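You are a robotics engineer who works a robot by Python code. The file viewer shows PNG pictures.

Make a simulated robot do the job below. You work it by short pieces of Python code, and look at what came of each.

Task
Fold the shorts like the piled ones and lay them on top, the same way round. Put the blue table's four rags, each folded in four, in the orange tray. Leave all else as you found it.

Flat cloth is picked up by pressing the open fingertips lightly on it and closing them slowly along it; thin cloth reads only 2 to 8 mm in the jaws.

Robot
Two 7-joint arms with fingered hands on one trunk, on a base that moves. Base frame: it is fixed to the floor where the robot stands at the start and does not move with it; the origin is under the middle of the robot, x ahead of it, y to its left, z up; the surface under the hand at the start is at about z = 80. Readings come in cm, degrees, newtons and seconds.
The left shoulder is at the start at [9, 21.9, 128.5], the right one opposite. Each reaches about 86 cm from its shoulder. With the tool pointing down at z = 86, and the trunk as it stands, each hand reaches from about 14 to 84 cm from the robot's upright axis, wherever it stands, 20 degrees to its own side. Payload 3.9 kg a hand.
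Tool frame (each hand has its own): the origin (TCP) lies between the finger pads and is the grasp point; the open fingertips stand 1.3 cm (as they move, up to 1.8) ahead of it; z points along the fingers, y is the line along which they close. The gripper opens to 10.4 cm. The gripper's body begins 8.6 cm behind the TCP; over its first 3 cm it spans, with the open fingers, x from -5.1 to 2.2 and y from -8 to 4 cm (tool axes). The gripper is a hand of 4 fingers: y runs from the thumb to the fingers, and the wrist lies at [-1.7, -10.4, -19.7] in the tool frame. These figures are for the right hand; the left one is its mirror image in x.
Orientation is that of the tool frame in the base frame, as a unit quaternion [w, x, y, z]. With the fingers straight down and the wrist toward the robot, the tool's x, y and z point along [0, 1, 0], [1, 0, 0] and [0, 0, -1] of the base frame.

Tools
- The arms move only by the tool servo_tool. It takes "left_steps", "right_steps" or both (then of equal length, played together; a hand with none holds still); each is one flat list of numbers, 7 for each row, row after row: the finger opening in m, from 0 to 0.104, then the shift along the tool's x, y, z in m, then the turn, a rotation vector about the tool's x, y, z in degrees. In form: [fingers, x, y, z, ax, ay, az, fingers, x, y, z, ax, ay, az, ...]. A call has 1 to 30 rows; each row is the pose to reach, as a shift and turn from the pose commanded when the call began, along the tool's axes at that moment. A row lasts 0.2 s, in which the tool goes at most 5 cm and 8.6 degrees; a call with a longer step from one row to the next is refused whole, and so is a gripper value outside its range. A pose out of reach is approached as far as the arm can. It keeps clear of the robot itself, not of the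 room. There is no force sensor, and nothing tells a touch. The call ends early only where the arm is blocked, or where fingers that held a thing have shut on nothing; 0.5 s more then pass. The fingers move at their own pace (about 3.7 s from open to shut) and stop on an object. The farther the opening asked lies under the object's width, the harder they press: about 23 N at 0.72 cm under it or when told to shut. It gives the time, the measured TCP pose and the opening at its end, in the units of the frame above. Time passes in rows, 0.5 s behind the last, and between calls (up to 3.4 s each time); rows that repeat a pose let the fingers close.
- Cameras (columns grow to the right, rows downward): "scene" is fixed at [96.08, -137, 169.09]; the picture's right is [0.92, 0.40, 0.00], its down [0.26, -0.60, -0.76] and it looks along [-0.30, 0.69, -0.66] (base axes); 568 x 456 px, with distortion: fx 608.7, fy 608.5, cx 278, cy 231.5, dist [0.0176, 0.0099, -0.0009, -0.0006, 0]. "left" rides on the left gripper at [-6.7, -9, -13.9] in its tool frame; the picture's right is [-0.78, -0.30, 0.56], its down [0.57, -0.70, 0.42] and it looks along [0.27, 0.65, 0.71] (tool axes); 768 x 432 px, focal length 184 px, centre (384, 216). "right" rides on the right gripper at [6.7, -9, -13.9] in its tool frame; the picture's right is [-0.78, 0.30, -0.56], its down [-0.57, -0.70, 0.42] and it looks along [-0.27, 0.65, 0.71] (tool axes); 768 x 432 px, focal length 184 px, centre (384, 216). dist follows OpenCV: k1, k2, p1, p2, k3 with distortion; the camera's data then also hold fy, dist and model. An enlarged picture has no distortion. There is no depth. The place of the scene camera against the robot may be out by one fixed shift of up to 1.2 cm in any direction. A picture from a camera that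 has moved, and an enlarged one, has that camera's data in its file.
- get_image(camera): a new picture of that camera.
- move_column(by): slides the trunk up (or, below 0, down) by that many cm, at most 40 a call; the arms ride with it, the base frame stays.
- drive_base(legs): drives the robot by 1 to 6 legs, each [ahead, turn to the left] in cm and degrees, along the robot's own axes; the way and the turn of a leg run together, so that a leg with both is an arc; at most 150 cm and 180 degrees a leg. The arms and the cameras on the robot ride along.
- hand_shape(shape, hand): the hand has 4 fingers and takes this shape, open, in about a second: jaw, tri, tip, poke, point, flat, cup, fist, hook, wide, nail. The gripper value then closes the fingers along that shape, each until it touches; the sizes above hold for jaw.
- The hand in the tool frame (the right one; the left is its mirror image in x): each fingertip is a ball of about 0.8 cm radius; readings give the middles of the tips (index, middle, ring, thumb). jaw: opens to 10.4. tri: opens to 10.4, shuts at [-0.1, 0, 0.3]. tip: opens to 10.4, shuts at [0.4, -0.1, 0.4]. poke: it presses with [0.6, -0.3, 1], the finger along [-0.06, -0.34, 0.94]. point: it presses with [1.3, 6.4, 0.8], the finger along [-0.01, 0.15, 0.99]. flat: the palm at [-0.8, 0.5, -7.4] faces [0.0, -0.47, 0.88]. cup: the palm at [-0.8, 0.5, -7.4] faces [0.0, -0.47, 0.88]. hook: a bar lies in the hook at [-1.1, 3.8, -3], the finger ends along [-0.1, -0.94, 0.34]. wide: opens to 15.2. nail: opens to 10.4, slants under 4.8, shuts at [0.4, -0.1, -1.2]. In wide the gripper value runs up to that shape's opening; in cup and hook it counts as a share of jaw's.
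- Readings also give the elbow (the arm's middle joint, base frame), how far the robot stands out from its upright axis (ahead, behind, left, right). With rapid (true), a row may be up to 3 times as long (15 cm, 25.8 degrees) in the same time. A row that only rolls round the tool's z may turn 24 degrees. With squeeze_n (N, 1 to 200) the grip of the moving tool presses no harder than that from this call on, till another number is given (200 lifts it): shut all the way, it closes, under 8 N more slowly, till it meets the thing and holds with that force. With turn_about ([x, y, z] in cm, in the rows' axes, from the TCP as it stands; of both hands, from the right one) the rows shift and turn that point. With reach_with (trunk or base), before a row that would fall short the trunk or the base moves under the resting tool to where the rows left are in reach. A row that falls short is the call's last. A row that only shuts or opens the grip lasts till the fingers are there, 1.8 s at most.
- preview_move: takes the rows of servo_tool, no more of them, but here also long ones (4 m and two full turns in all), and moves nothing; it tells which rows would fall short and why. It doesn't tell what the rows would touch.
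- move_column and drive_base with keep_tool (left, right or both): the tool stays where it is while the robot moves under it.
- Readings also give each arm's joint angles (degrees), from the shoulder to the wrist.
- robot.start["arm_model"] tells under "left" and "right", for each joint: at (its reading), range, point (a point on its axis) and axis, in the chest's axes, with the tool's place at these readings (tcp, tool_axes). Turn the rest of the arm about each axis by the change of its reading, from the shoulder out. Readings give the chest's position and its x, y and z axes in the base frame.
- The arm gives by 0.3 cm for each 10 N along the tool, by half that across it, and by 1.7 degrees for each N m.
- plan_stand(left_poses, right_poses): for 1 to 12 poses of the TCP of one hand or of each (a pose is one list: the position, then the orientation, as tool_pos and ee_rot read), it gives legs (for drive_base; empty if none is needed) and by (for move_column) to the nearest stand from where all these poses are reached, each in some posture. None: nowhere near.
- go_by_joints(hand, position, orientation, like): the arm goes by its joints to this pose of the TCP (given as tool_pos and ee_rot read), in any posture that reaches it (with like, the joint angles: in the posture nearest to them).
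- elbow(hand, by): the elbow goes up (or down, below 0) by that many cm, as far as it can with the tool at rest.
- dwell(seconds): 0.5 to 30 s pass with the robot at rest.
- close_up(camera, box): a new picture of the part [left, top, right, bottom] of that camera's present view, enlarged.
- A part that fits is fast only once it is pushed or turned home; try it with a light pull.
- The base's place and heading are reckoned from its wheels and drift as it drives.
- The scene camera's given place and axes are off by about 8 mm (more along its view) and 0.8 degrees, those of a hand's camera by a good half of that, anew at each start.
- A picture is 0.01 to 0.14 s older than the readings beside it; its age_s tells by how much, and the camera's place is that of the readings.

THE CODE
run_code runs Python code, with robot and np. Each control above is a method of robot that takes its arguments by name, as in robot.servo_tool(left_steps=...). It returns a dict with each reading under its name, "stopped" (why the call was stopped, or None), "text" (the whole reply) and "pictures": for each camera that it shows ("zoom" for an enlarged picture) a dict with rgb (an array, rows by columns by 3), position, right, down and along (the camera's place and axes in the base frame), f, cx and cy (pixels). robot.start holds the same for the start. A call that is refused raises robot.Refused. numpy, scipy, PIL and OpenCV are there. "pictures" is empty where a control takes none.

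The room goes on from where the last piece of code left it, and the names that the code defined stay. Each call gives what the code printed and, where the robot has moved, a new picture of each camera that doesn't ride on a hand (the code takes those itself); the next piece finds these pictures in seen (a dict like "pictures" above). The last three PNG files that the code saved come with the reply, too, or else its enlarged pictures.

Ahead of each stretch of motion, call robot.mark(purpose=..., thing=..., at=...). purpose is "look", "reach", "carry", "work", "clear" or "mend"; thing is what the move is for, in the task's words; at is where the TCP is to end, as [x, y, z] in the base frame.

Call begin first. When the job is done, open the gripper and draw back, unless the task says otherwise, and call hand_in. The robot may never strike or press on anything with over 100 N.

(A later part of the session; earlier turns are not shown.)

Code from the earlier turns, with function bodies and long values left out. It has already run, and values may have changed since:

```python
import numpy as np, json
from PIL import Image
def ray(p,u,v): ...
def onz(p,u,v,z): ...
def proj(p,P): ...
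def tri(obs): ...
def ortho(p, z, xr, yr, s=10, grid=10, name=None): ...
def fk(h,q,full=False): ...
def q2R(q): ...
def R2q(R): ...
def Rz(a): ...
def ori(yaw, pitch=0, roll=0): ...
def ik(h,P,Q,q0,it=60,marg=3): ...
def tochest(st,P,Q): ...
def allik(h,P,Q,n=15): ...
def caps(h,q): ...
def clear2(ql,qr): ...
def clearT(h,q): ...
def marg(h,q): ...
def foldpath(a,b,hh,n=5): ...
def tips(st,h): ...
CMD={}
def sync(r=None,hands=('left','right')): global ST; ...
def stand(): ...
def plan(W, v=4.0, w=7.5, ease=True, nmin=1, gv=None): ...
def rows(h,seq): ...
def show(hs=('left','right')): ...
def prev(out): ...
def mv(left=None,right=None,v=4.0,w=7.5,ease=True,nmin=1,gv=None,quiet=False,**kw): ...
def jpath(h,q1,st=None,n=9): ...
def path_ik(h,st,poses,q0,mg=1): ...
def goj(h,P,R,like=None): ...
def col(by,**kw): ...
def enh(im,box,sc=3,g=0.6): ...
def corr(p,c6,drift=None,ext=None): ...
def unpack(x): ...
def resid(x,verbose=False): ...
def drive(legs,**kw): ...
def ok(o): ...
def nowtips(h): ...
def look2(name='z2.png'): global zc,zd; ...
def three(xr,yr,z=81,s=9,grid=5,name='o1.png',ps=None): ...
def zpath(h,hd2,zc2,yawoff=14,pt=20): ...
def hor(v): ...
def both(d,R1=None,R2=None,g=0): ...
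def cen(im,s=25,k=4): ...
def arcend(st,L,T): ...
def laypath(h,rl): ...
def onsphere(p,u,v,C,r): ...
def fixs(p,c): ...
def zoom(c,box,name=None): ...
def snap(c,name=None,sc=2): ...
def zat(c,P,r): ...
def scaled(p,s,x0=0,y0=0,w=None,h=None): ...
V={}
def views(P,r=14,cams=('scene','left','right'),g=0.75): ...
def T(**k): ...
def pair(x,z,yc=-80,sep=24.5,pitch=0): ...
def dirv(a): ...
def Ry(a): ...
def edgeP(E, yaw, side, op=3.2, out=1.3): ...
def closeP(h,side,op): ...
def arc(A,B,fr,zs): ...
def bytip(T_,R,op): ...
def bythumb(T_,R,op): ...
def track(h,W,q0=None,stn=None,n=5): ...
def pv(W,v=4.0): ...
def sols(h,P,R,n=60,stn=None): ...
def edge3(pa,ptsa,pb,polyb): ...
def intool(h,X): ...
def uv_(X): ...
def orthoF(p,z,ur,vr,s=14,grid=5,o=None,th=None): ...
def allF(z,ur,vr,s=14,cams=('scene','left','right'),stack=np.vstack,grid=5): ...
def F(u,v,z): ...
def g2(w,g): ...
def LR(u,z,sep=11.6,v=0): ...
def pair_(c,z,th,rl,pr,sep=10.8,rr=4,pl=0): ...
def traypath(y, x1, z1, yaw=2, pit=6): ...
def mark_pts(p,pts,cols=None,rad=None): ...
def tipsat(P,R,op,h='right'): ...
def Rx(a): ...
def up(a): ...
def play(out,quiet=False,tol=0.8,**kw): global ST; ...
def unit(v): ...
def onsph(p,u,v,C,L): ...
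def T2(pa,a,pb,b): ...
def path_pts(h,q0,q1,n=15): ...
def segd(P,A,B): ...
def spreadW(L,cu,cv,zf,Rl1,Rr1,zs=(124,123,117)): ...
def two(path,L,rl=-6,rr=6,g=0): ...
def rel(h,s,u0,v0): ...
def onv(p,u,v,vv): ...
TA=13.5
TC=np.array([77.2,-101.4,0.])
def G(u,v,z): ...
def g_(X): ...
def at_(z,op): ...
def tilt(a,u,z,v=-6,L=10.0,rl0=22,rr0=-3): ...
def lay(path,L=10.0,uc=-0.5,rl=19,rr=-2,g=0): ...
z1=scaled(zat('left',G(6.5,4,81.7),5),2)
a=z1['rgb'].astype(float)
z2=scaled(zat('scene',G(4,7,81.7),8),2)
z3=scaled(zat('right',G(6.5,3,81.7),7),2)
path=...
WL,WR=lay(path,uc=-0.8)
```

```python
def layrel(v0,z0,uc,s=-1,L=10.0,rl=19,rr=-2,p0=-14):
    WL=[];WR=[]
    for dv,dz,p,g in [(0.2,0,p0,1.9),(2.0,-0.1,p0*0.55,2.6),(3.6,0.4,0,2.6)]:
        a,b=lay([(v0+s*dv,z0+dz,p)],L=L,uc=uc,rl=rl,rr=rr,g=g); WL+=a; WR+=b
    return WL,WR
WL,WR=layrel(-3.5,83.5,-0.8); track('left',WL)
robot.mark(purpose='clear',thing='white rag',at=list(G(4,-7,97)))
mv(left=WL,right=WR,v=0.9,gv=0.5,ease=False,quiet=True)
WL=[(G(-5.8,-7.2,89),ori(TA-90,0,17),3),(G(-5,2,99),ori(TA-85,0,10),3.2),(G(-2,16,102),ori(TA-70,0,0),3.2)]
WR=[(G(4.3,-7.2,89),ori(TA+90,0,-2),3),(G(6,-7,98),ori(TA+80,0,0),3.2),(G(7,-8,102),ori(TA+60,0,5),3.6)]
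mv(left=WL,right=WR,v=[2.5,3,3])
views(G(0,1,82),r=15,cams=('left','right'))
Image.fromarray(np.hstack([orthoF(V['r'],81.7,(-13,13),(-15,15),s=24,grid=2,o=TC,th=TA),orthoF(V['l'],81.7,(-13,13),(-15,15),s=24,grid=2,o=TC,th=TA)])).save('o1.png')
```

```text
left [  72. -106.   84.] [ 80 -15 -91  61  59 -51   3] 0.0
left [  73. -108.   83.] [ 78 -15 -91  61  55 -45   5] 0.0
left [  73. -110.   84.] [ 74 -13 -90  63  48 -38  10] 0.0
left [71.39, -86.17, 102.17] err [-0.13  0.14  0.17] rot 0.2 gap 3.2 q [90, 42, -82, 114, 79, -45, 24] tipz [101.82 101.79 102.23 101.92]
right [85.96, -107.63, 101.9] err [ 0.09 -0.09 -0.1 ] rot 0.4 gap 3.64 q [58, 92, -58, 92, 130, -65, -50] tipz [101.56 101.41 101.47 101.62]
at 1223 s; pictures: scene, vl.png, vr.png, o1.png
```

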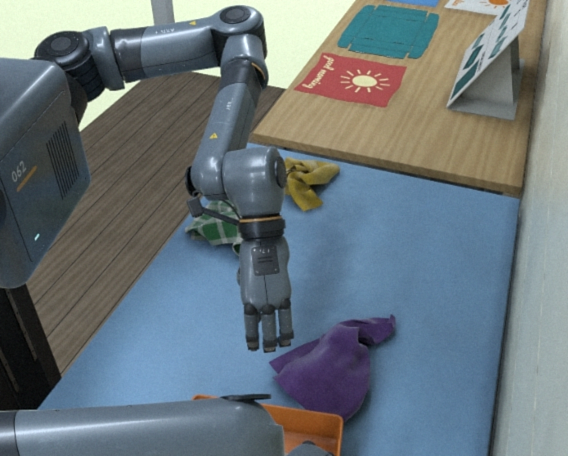

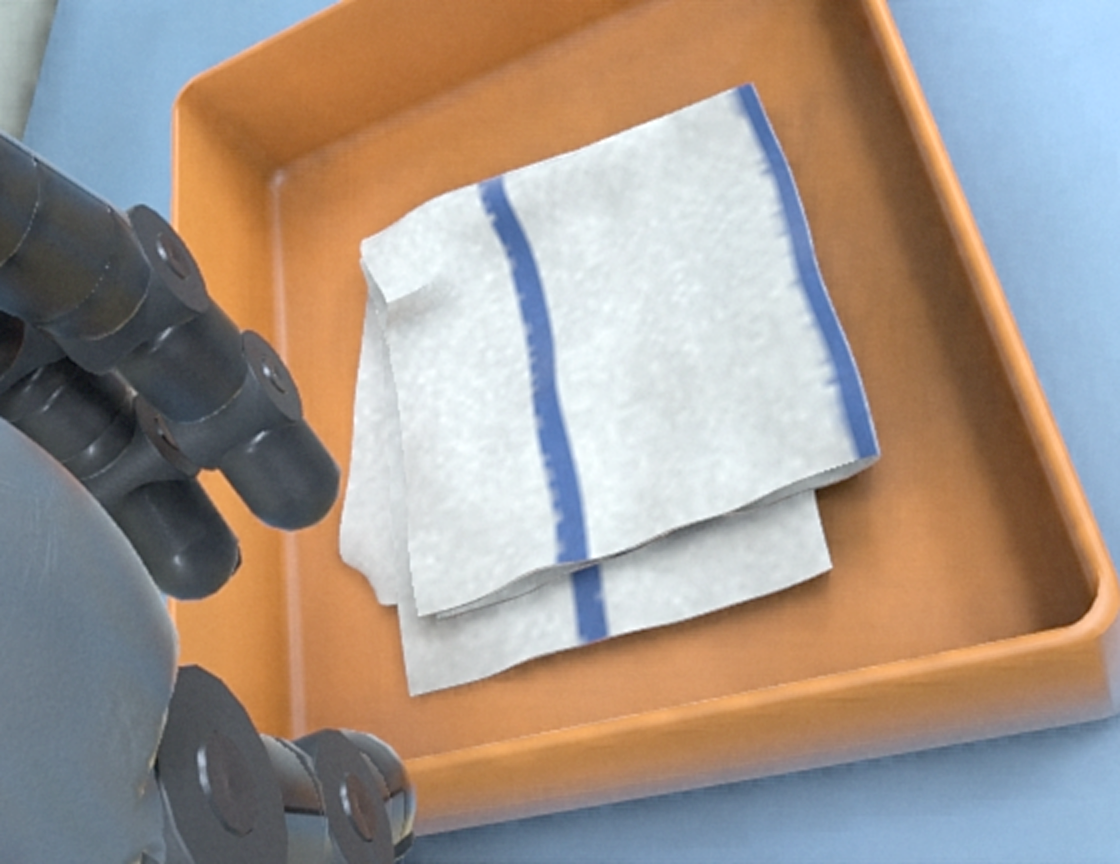

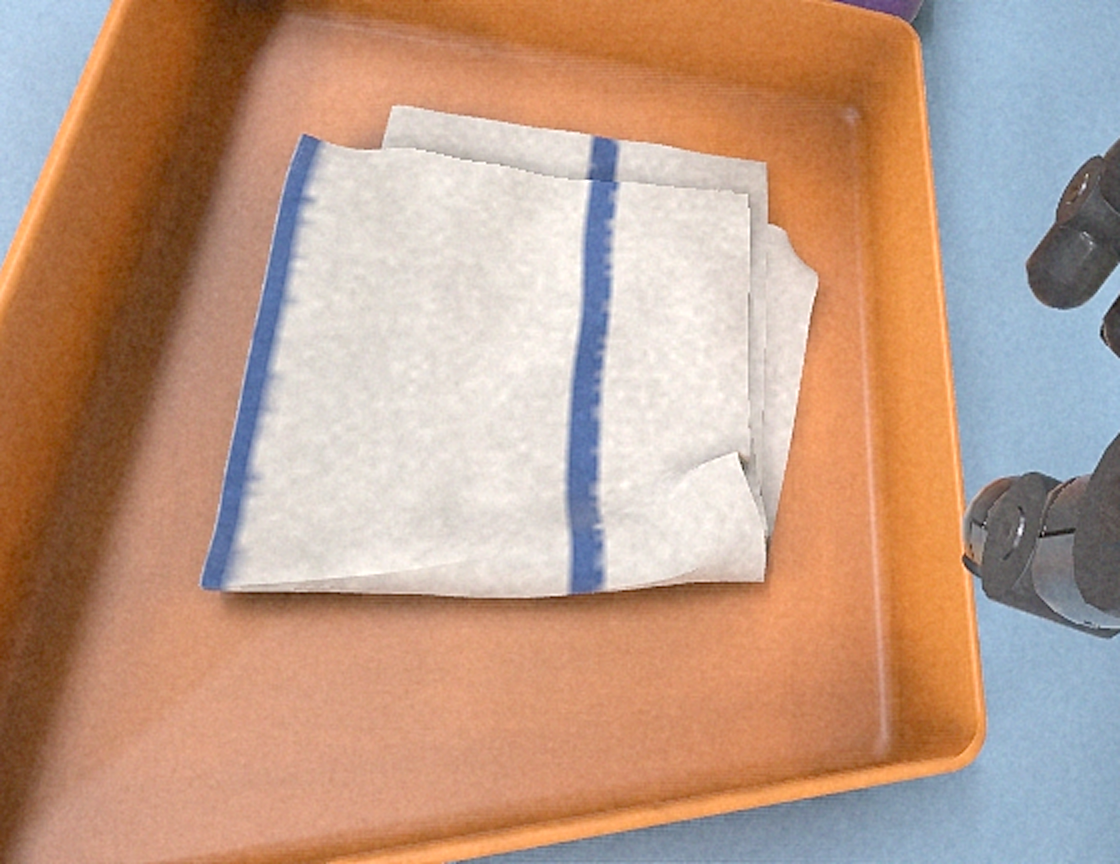

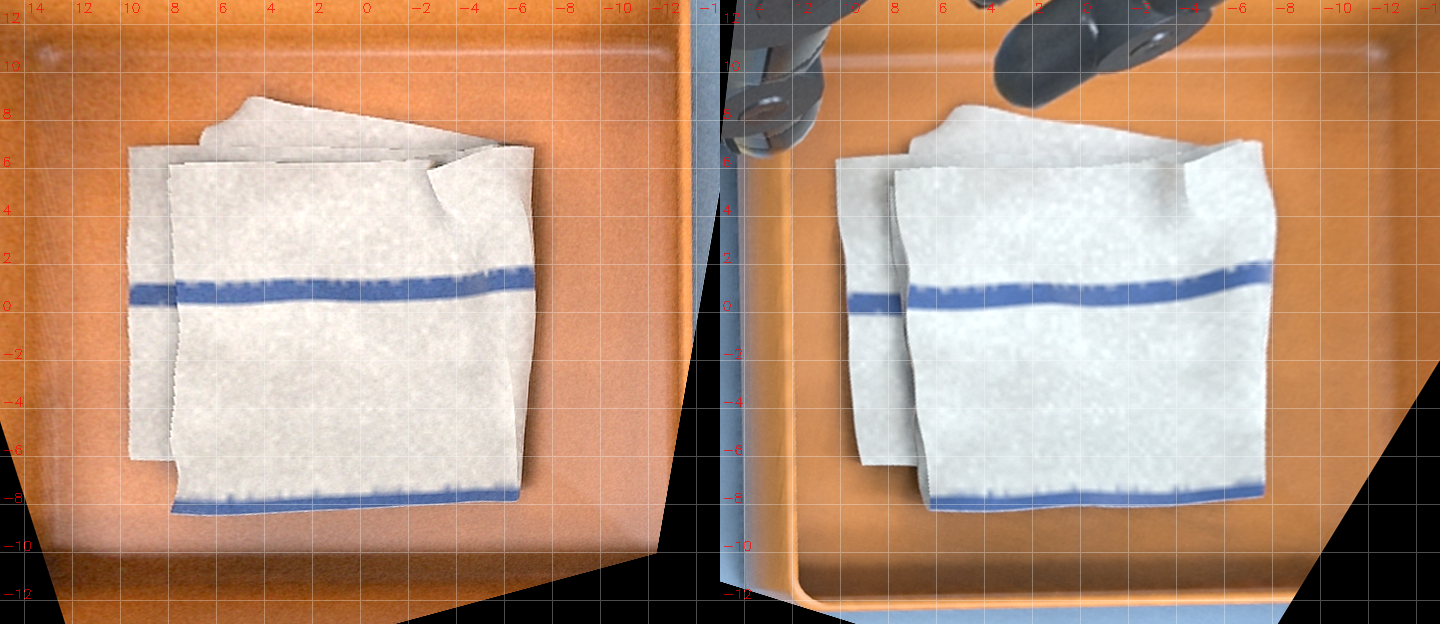

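```python
Rp=ori(TA-78,4,2); Tt=G(4.2,9.3,0)
WL=[at_(91,3.2),at_(84.5,3.2),at_(81.7,3.2)]
WR=[(G(7,-14,103),ori(TA+50,0,5),4),(G(7,-19,103),ori(TA+40,0,5),4),(G(7,-20,103),ori(TA+40,0,5),4)]
track('left',WL); print([g_(t) for t in tipsat(WL[-1][0],Rp,3.2,'left')])
robot.mark(purpose='mend',thing='white rag',at=list(WL[-1][0]))
mv(left=WL,right=WR,v=[3,2.2,1.0])
views(G(4,7,82),r=8,cams=('left','right'))
```

```text
left [ 80. -94.  91.] [ 78  16 -79  80  78 -41  -1] 0.0
left [ 80. -94.  85.] [ 69  10 -77  73  72 -40  -7] 0.0
left [ 80. -94.  82.] [ 65   8 -76  68  70 -39 -11] 0.0
[array([ 4.4,  4.4, 81.9]), array([ 6.3,  4.8, 82. ]), array([ 8.3,  5.3, 82.4]), array([ 4.2,  9.3, 81.7])]
left [79.96, -93.53, 82.3] err [-0.17 -0.01  0.13] rot 0.4 gap 3.2 q [76, 10, -91, 70, 83, -28, -6] tipz [82.09 82.12 82.63 81.87]
right [88.78, -119.29, 102.88] err [ 0.1  -0.08 -0.12] rot 0.4 gap 3.96 q [53, 98, -57, 81, 132, -63, -47] tipz [102.55 102.41 102.49 102.58]
at 1226 s; pictures: scene, vl.png, vr.png
```

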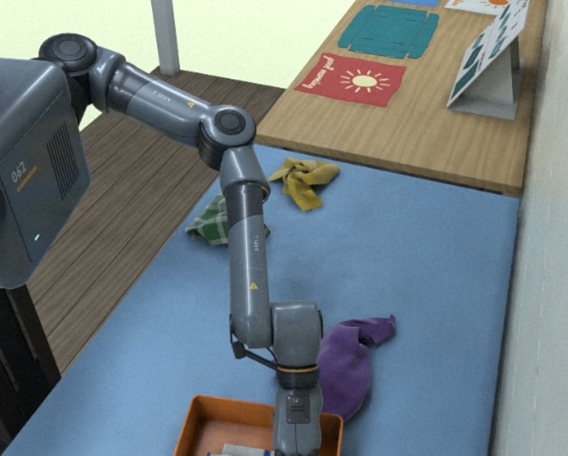

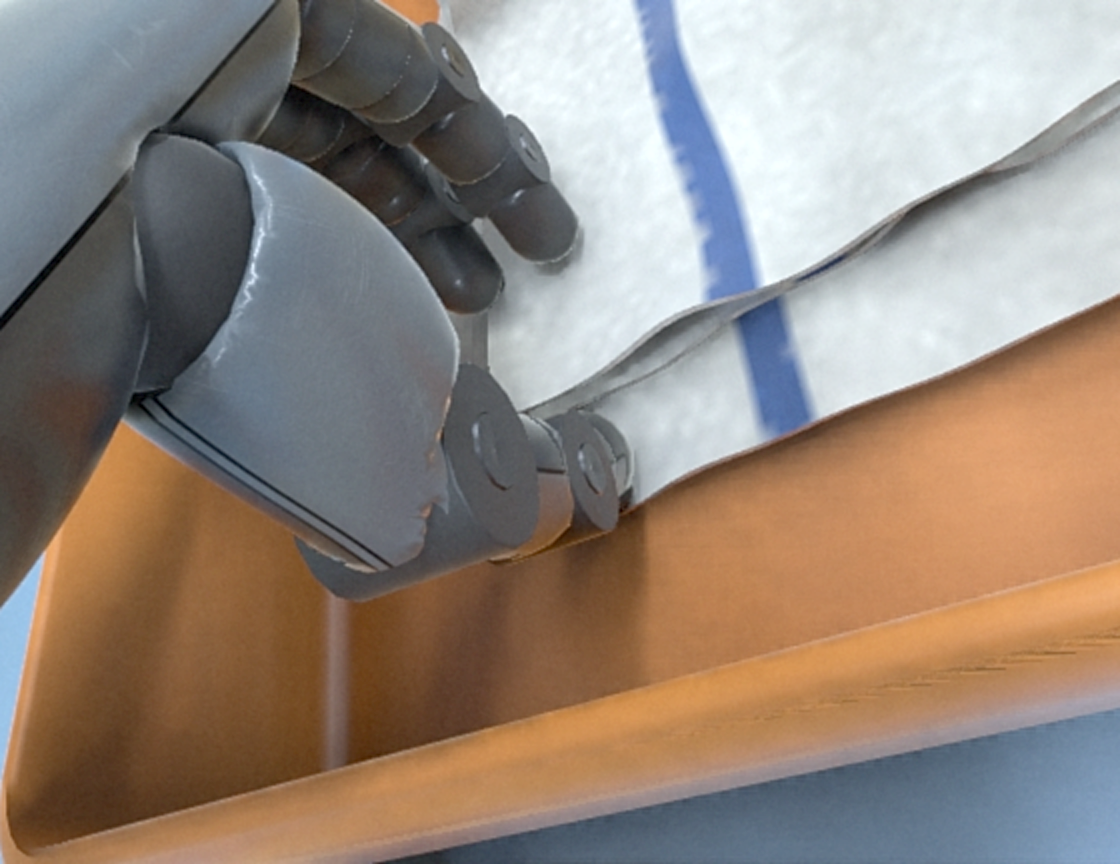

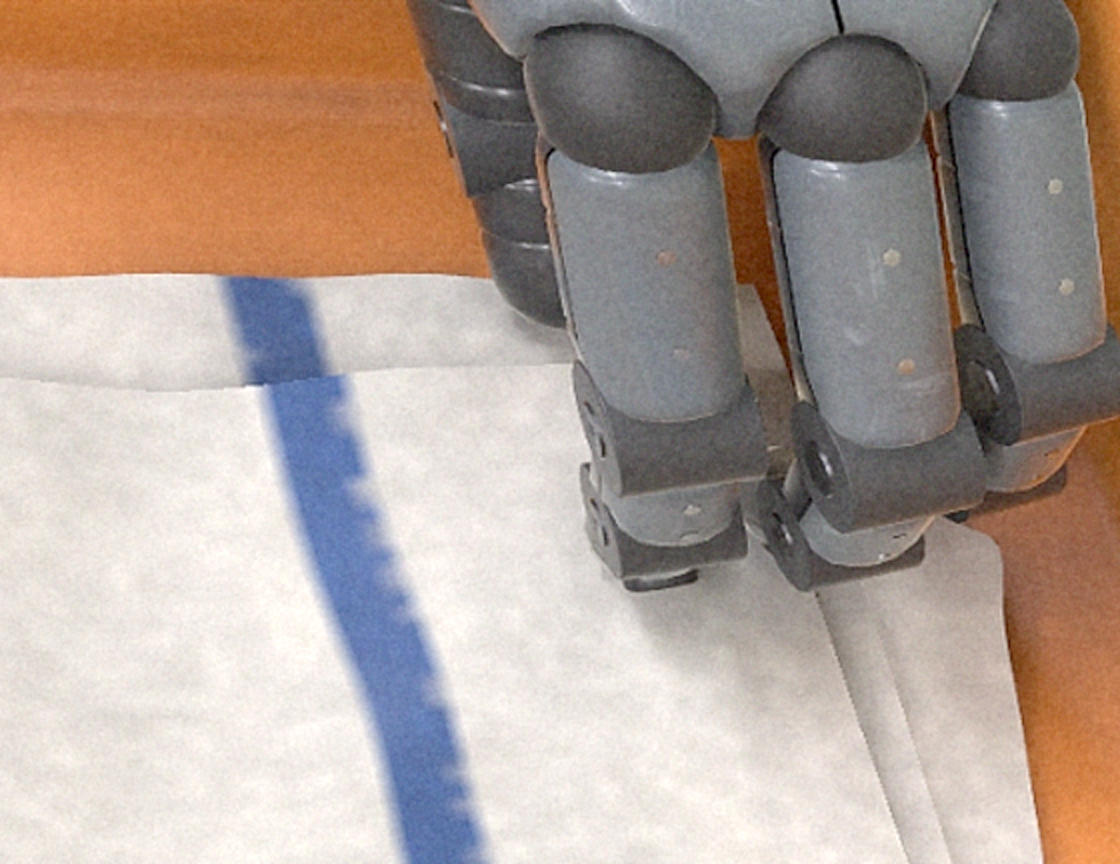

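```python
Rp=ori(TA-78,7,2)
mv(left=[at_(81.6,0.4)[:2]+(0,),(None,None,0)],v=0.25,gv=0.4,ease=False)
P0=CMD['left'][0]
mv(left=[(P0+up(3),Rp,0),(G(2,9,97),ori(TA-75,5,0),0)],v=[1.2,2.5])
views(G(2,5,90),r=14,cams=('left','right'))
```

```text
left [79.39, -92.2, 82.18] err [-0.13  0.04  0.16] rot 0.3 gap 0.32 q [74, 15, -91, 75, 80, -25, -4] tipz [81.85 82.06 82.35 82.11]
STOPPED stopped in row 1 (left hand): the held thing left the tool; the commanded pose is now the measured one ['left']
clock: 1228.6
left_tool_pos: [79.4, -92.25, 82.4]
left_ee_rot: [0.057, 0.974, 0.219, 0.03]
left_finger_gap: 0.0
left_shape: jaw
left_fingertips: [[-0.78, 0.35, 0.45], [1.17, 0.32, 0.51], [2.85, 0.05, 0.03], [0.05, -0.6, 0.44]]
left_joint angles: [74.5, 14.7, -90.7, 75.4, 79.7, -25.2, -4.1]
left_elbow: [52.01, -56.6, 113.41]
right_tool_pos: [88.78, -119.28, 102.88]
right_ee_rot: [-0.042, 0.31, 0.95, 0.014]
right_finger_gap: 3.96
right_shape: jaw
right_fingertips: [[0.89, 2.73, 0.41], [-1.05, 2.85
left [79.4, -92.25, 82.4] err [  2.36  -0.07 -14.6 ] rot 4.2 gap 0.0 q [74, 15, -91, 75, 80, -25, -4] tipz [81.97 81.97 82.47 81.89]
Traceback (most recent call last):
  File "code404", line 4, in <module>
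    mv(left=[(P0+up(3),Rp,0),(G(2,9,97),ori(TA-75,5,0),0)],v=[1.2,2.5])
    ~~^^^^^^^^^^^^^^^^^^^^^^^^^^^^^^^^^^^^^^^^^^^^^^^^^^^^^^^^^^^^^^^^^
  File "code15", line 72, in mv
    return play(plan(W,v,w,ease,nmin,gv),quiet,**kw)
  File "code264", line 16, in play
    raise RuntimeError('stopped')
RuntimeError: stopped
at 1229 s; pictures: scene
```

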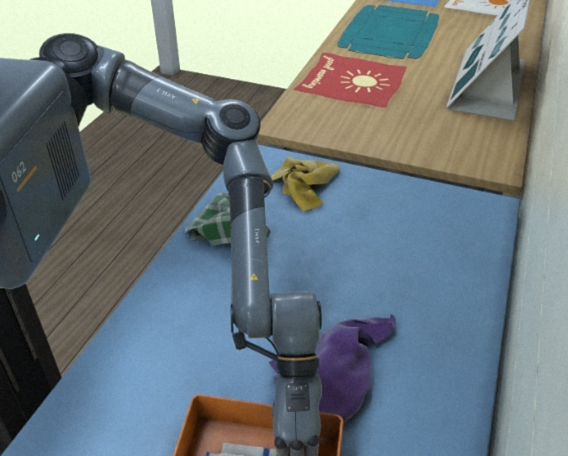

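```python
views(G(2,6,82),r=12,cams=('left','right'))
```

```text
at 1229 s; pictures: vl.png, vr.png
```

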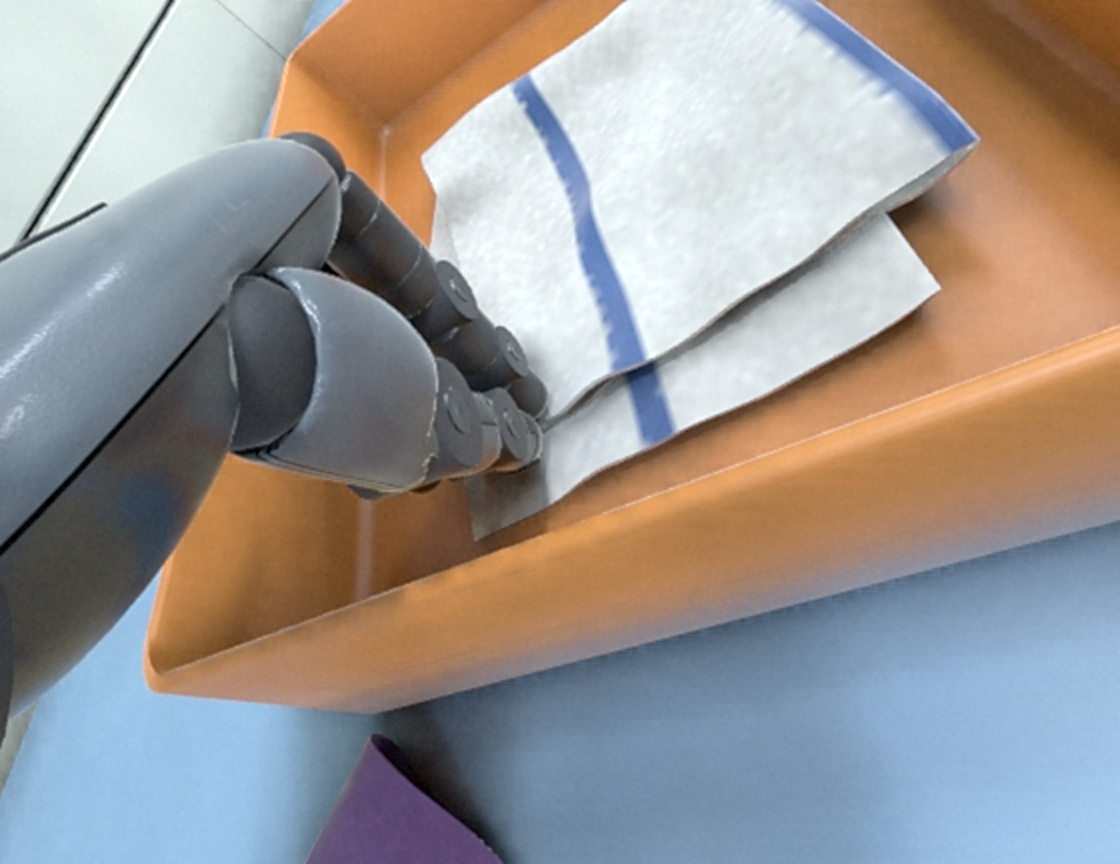

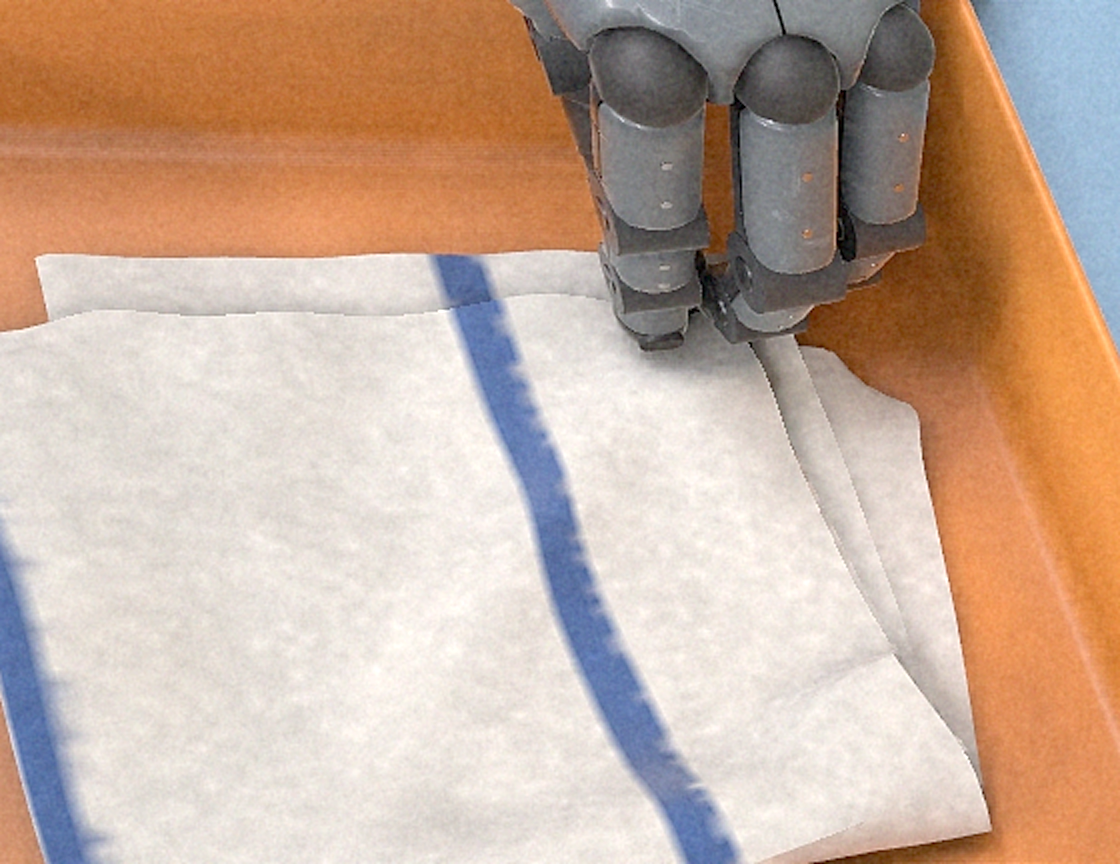

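```python
X=onz(V['r'],860,385,81.3)
z1=scaled(zat('right',X,2.6),2); a=z1['rgb'].astype(float); a=(a-np.percentile(a,1))/(np.percentile(a,99.8)-np.percentile(a,1)); Image.fromarray((255*a.clip(0,1)**1.4).astype(np.uint8)).save('a.png'); print(g_(X))
```

```text
[ 8.3  6.1 81.3]
at 1229 s; pictures: a.png
```

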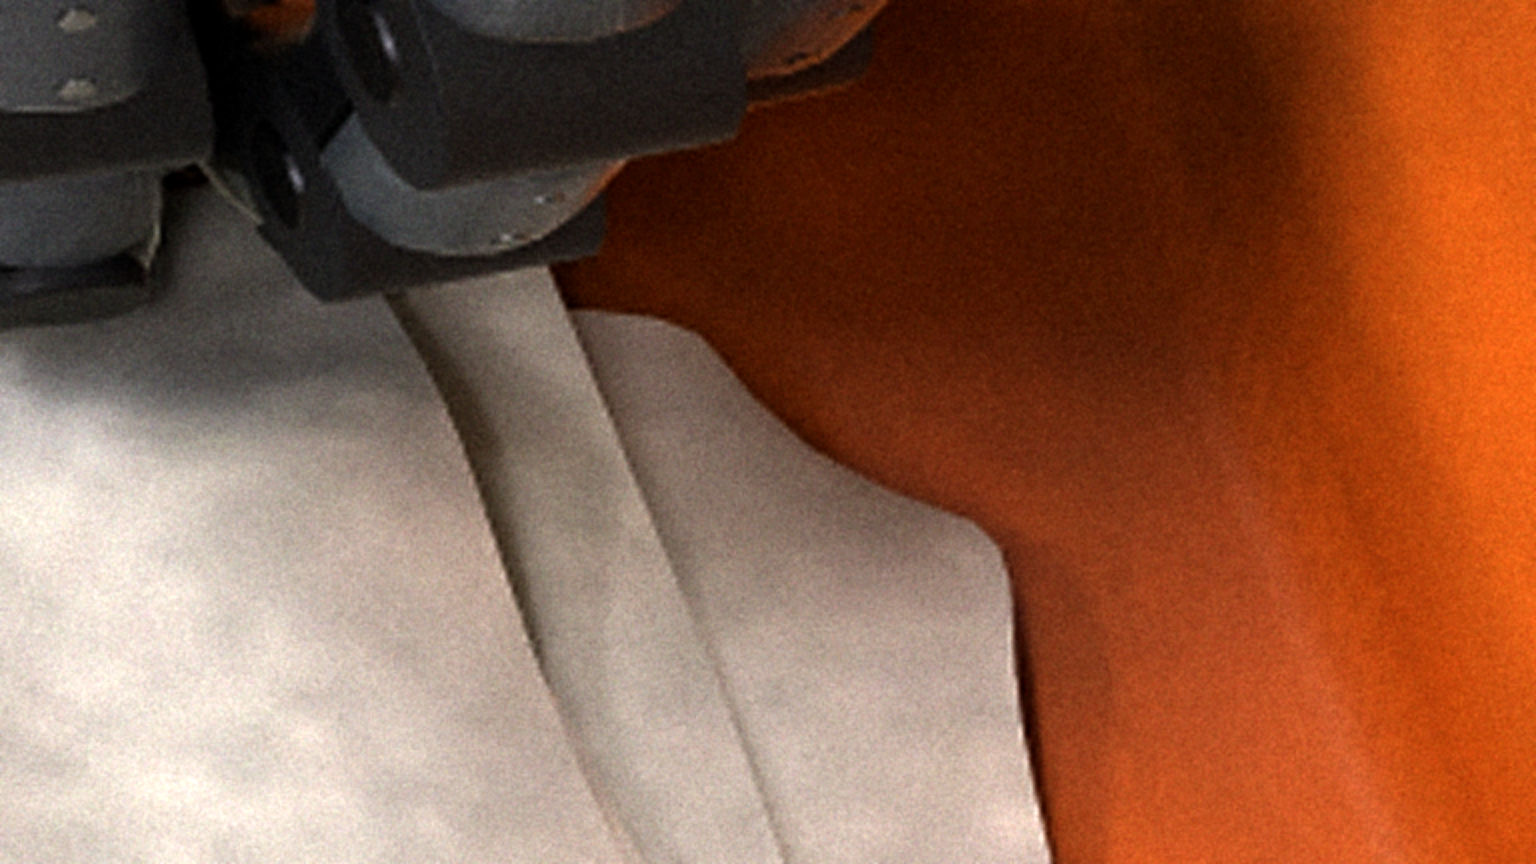

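```python
P0,R0,_=CMD['left']; Rp=ori(TA-80,4,2); Tt=G(3.6,8.6,0)
robot.mark(purpose='mend',thing='white rag',at=list(at_(81.8,5)[0]))
mv(left=[(P0+up(1.6),R0,1.5),at_(83.6,5.0),at_(81.75,5.0)],v=[1,1,0.8],gv=0.7)
P0=CMD['left'][0]
mv(left=[(P0-up(0.1),ori(TA-80,7,2),0),(None,None,0)],v=0.25,gv=0.4,ease=False)
views(G(2,6,82),r=12,cams=('left','right'))
```

```text
left [79.95, -95.22, 82.3] err [-0.04 -0.02  0.02] rot 0.4 gap 4.8 q [76, 7, -88, 66, 85, -31, -10] tipz [82.1  82.08 82.55 81.77]
left [79.96, -95.18, 82.17] err [-0.03  0.02 -0.01] rot 0.4 gap 0.76 q [74, 8, -88, 68, 84, -28, -10] tipz [81.99 82.07 82.31 82.18]
at 1235 s; pictures: scene, vl.png, vr.png
```

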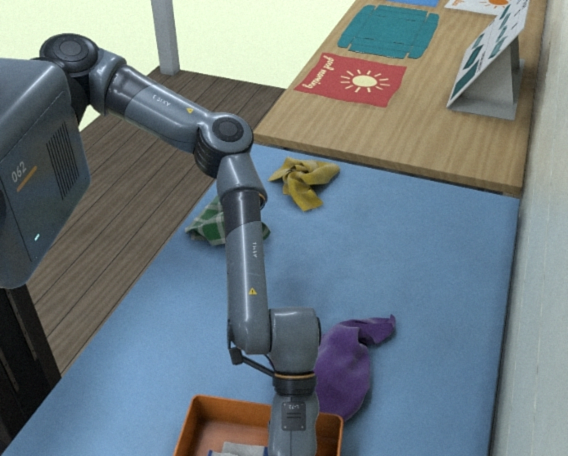

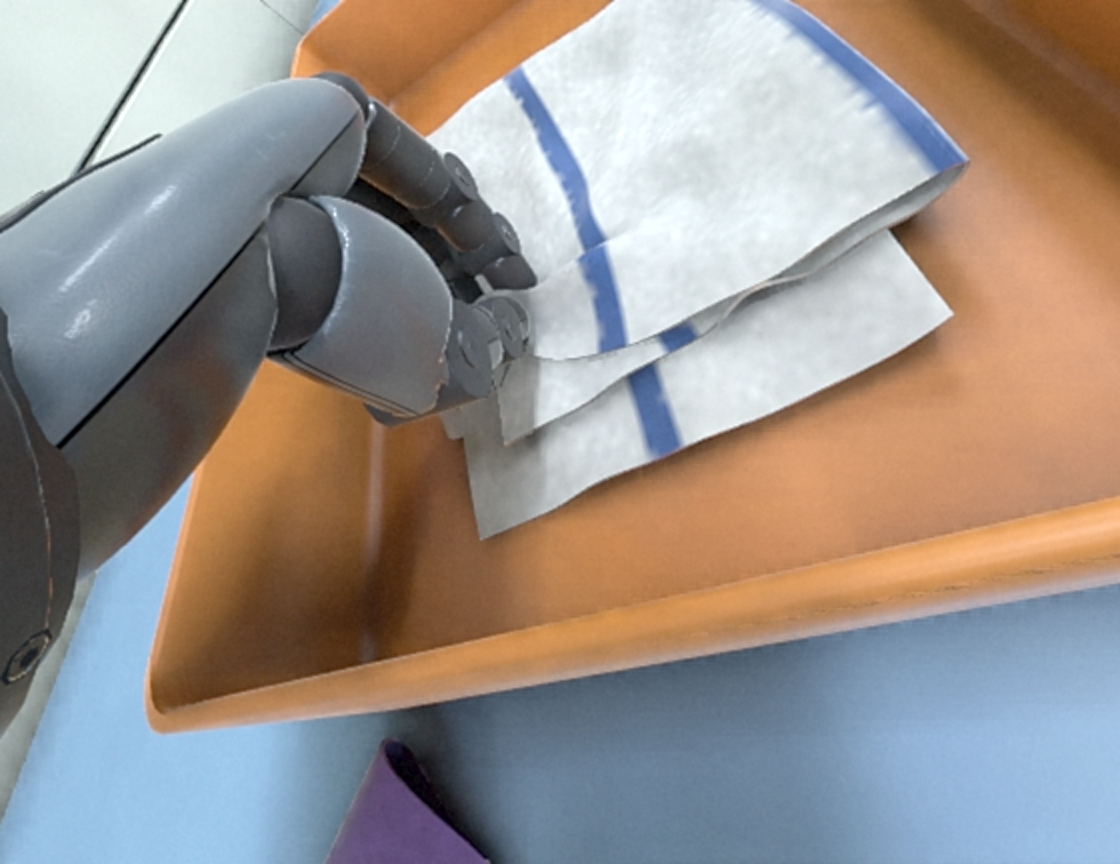

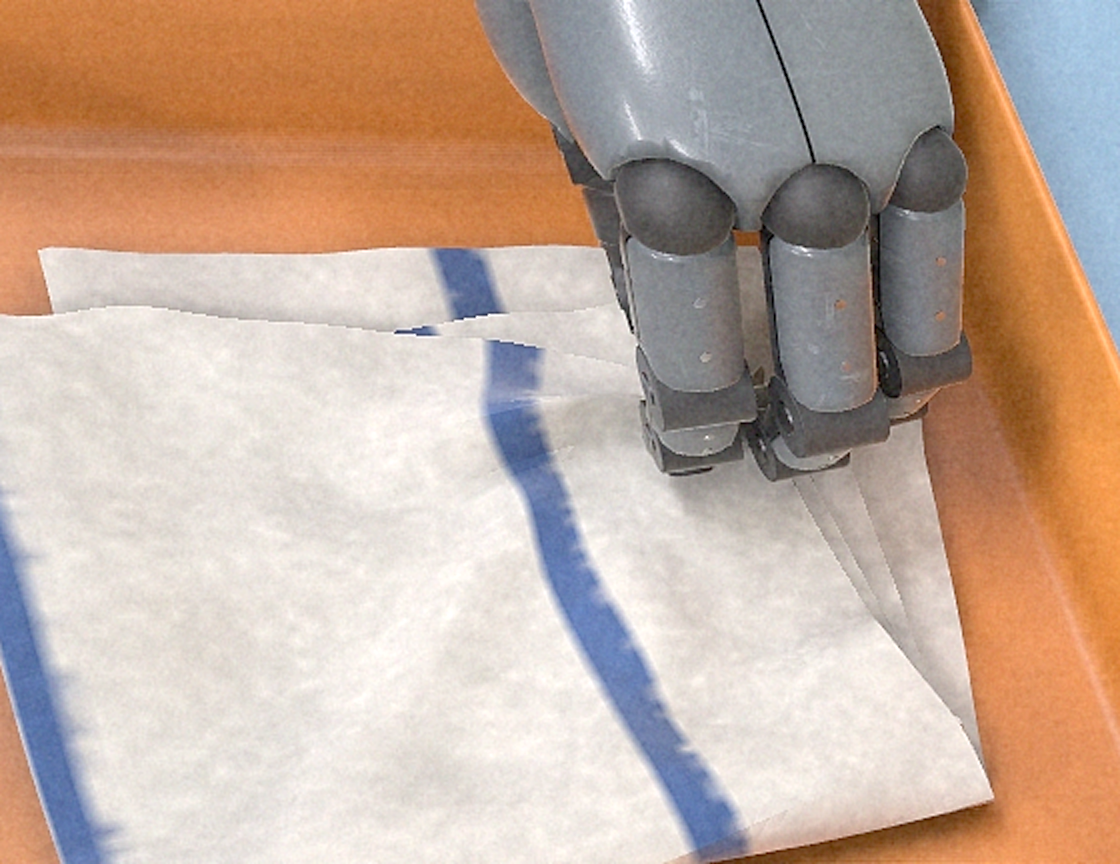

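```python
ps=snap('scene',None,1); print(ps['rgb'].shape)
for pt in [(250,143),(520,197),(490,455),(340,168),(305,210),(268,232),(262,260),(187,230),(270,180),(395,318),(272,362),(345,420)]:
    X=onz(seen['scene'] if False else ps,*pt,80.1); print(pt,X.round(0),uv_(X))
W=[(CMD['left'][0]+up(3),CMD['left'][1],0),(G(2,7,100),ori(TA-75,5,0),0),(F(56,-12,123),ori(-45,10,0),0),(F(64,15,125),ori(-10,15,0),0),(F(78,38,122),ori(15,20,0),0),(F(78,39,106),ori(15,20,0),0),(F(71,39,91),ori(15,15,0),0),(F(64,38,83),ori(15,8,0),0)]
track('left',W)
```

```text
(456, 568, 3)
(250, 143) [ 33. -10.  80.] [30.7 70.1 80.1]
(520, 197) [103.  -6.  80.] [99.5 54.8 80.1]
(490, 455) [107. -78.  80.] [ 83.9 -15.2  80.1]
(340, 168) [ 59. -12.  80.] [55.8 61.4 80.1]
(305, 210) [ 57. -32.  80.] [48.6 42.8 80.1]
(268, 232) [ 53. -42.  80.] [41.2 33.7 80.1]
(262, 260) [ 55. -51.  80.] [41.3 24.4 80.1]
(187, 230) [ 36. -49.  80.] [22.9 32.  80.1]
(270, 180) [ 45. -24.  80.] [38.7 53.7 80.1]
(395, 318) [ 86. -56.  80.] [69.4 11.6 80.1]
(272, 362) [ 68. -75.  80.] [47.3 -2.  80.1]
(345, 420) [ 84. -81.  80.] [ 61.  -12.1  80.1]
left [ 80. -95.  85.] [ 70  10 -78  72  75 -36 -10] 0.0
left [ 78. -94. 100.] [ 77  20 -68  91  73 -52   9] 0.0
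left [ 79. -82. 123.] [ 89  40 -52  99  84 -66  20] 0.0
left [ 80. -54. 125.] [ 78  74 -48 109  79 -63  33] 0.0
left [ 87. -28. 122.] [ 76  70 -54  74  69 -52  25] 0.0
left [ 87. -27. 106.] [ 59  69 -56  78  57 -36  34] 0.0
left [ 80. -29.  91.] [ 39  70 -54  86  40 -29  49] 0.0
left [ 74. -32.  83.] [ 28  70 -53  93  34 -30  53] 0.0
at 1235 s; pictures: none, as the robot has not moved
```

```python
robot.mark(purpose='mend',thing='white rag',at=list(W[-1][0]))
mv(left=W[:5],v=[1.2,2.5,3.5,3.5,3.5])
views(F(78,38,103),r=24,cams=('scene',))
```

```text
left [87.08, -28.37, 122.03] err [ 0.07 -0.16  0.03] rot 0.1 gap 0.6 q [88, 74, -74, 75, 78, -45, 28] tipz [122.12 122.14 122.25 121.98]
at 1243 s; pictures: scene, vs.png
```

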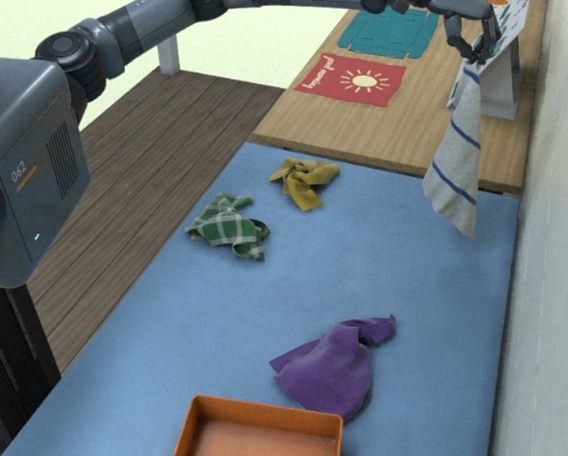

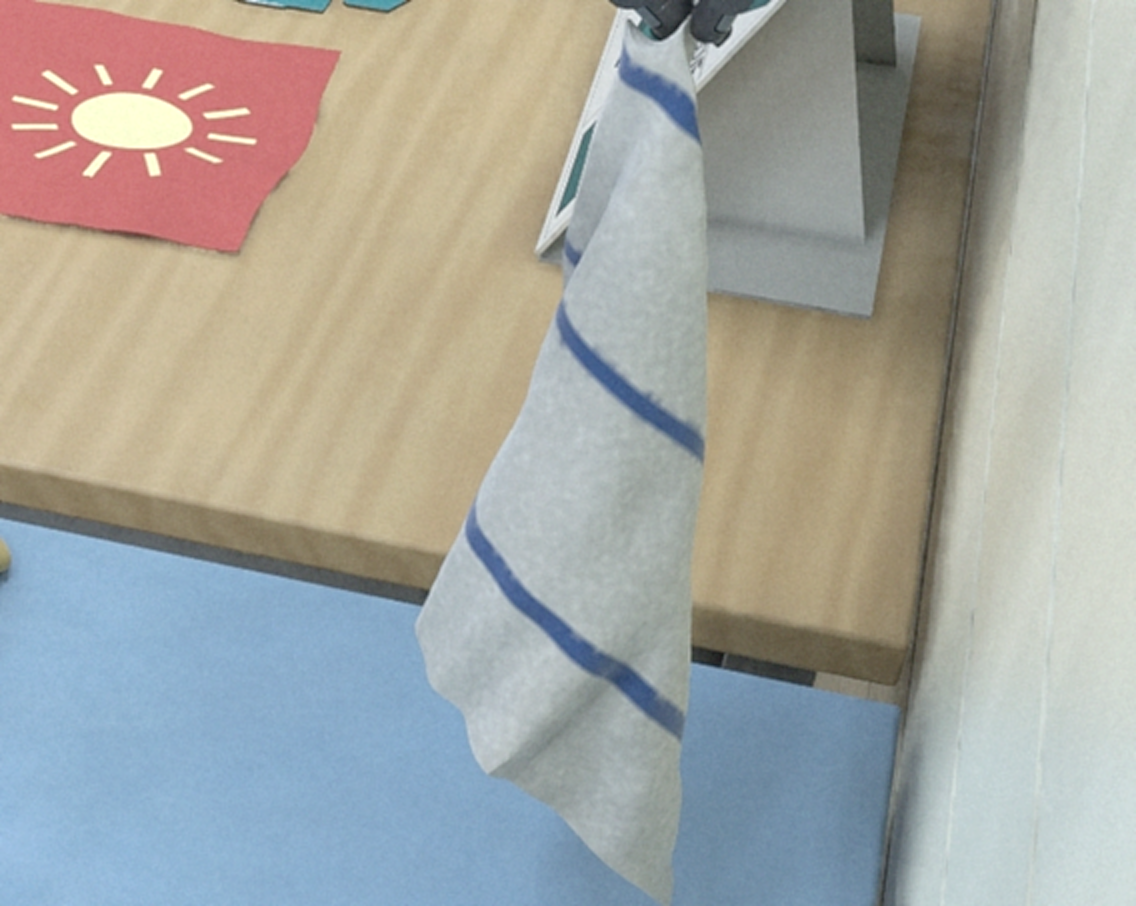

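```python
W=[(F(79,41,112),ori(15,20,0),0),(F(76,42,100),ori(15,18,0),0),(F(69.5,42,89),ori(15,14,0),0),(F(64.5,42,82.6),ori(15,10,0),0)]
mv(left=W,v=[3,3,2.5,1.8],quiet=True)
robot.mark(purpose='clear',thing='white rag',at=list(F(60,30,97)))
R0=ori(15,10,0)
mv(left=[(F(64.2,42,82.6),R0,1.8),(F(61.3,42,82.7),R0,2.6)],v=1,gv=0.6,ease=False,quiet=True)
robot.mark(purpose='reach',thing='purple rag',at=list(F(66,14,95)))
mv(left=[(F(60.5,41,88),R0,3.2),(F(62,24,97),ori(5,5,0),3.2)],right=[(G(7,-19,103.5),ori(TA+38,0,6),4),(G(8,-6,106),ori(TA+15,0,30),4)],v=3)
views(F(66,9,82),r=9)
```

```text
left [75.43, -46.11, 97.02] err [ 0.04 -0.09  0.02] rot 0.2 gap 2.96 q [54, 80, -67, 116, 48, -46, 56] tipz [96.87 96.88 97.18 96.5 ]
right [86.41, -105.51, 105.89] err [ 0.03 -0.14 -0.11] rot 0.6 gap 4.0 q [54, 101, -56, 100, 135, -48, -4] tipz [105.99 105.05 104.2  105.64]
at 1256 s; pictures: scene, vs.png, vl.png, vr.png
```

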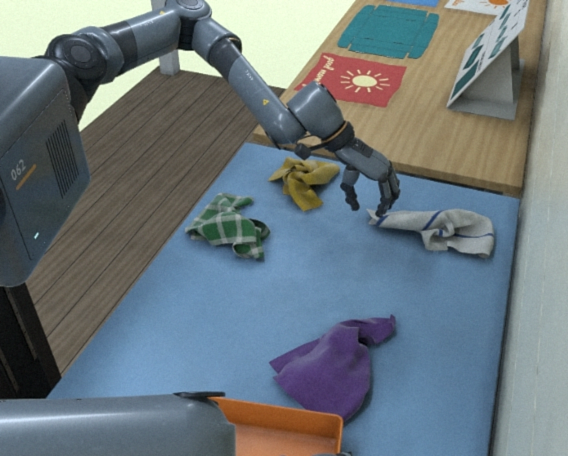

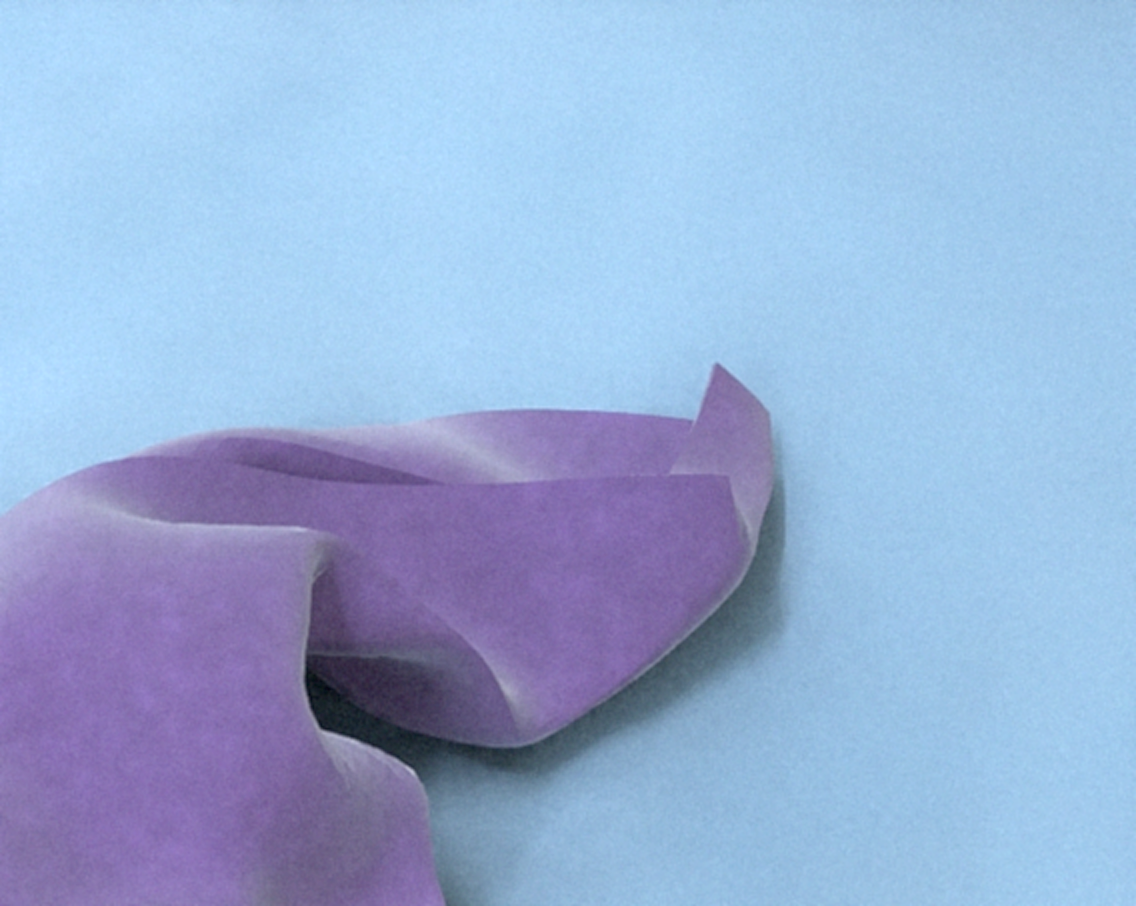

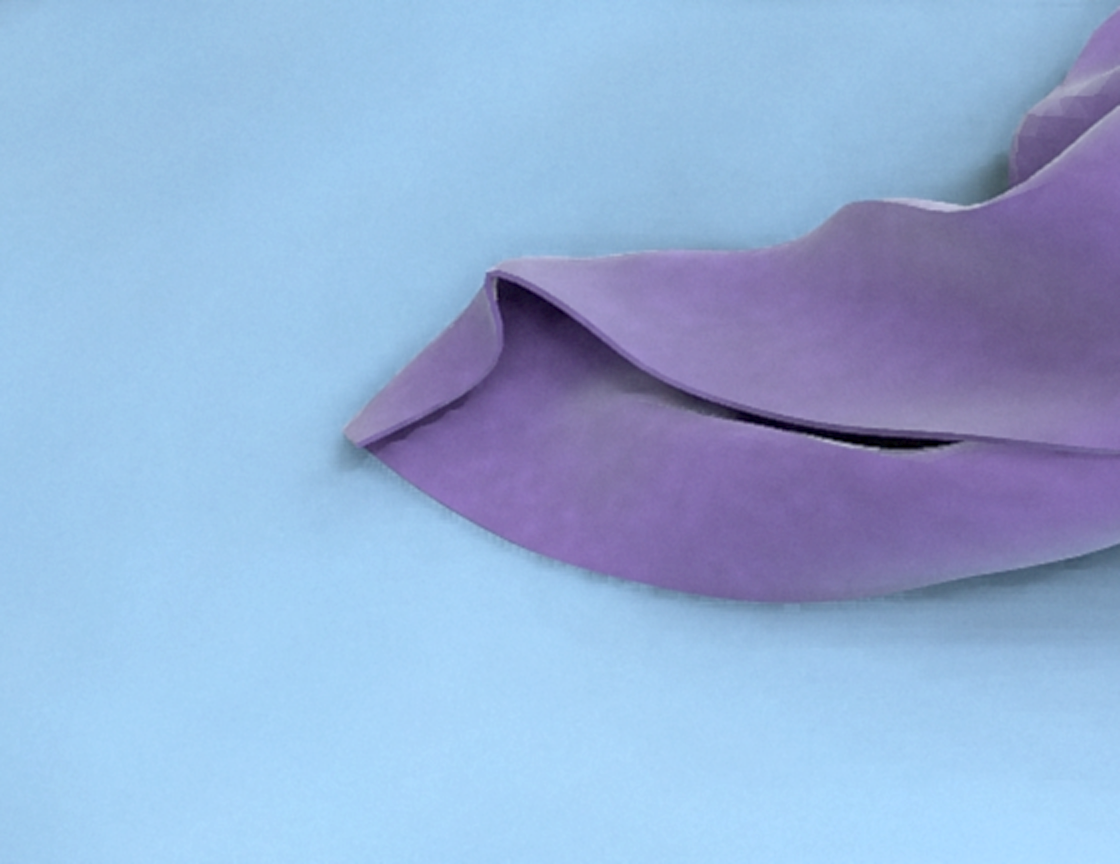

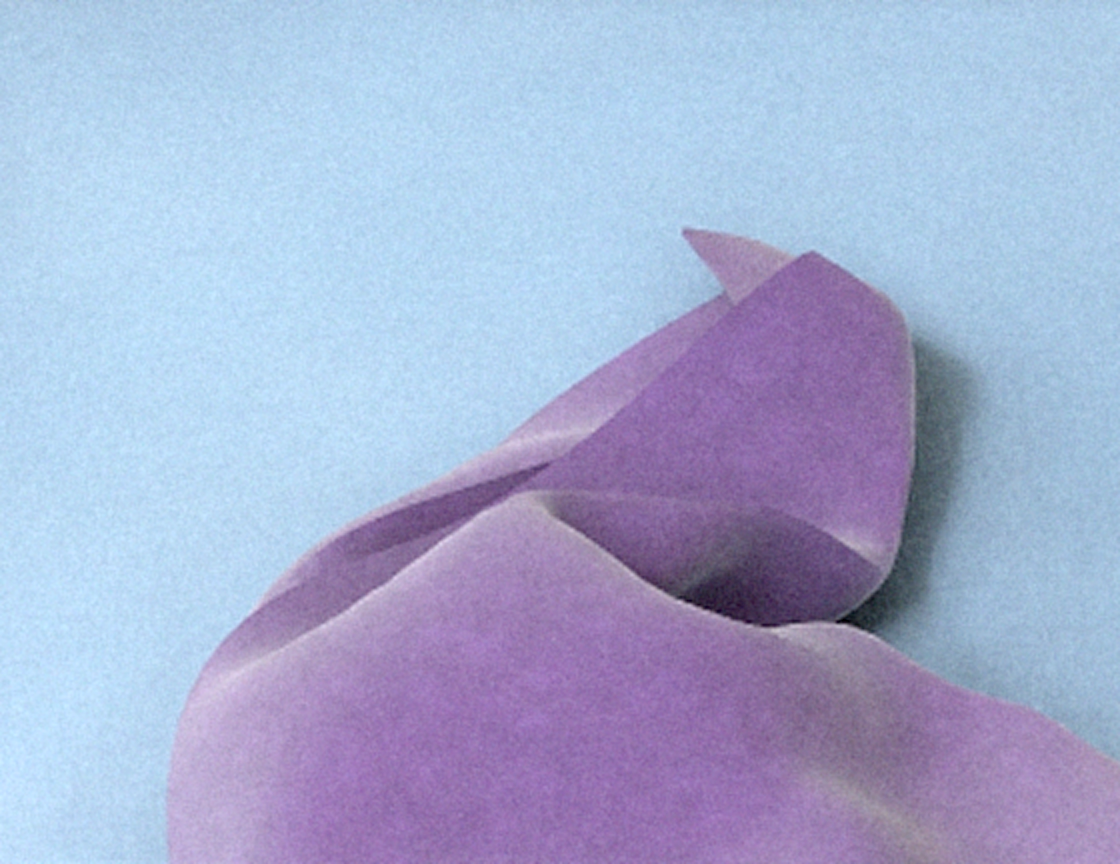

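```python
views(F(51,-3,81),r=9)
Image.fromarray(np.hstack([orthoF(V['s'],80.5,(42,62),(-12,8),s=28,grid=2),orthoF(V['r'],80.5,(42,62),(-12,8),s=28,grid=2)])).save('vl.png')
```

```text
at 1256 s; pictures: vs.png, vr.png, vl.png
```

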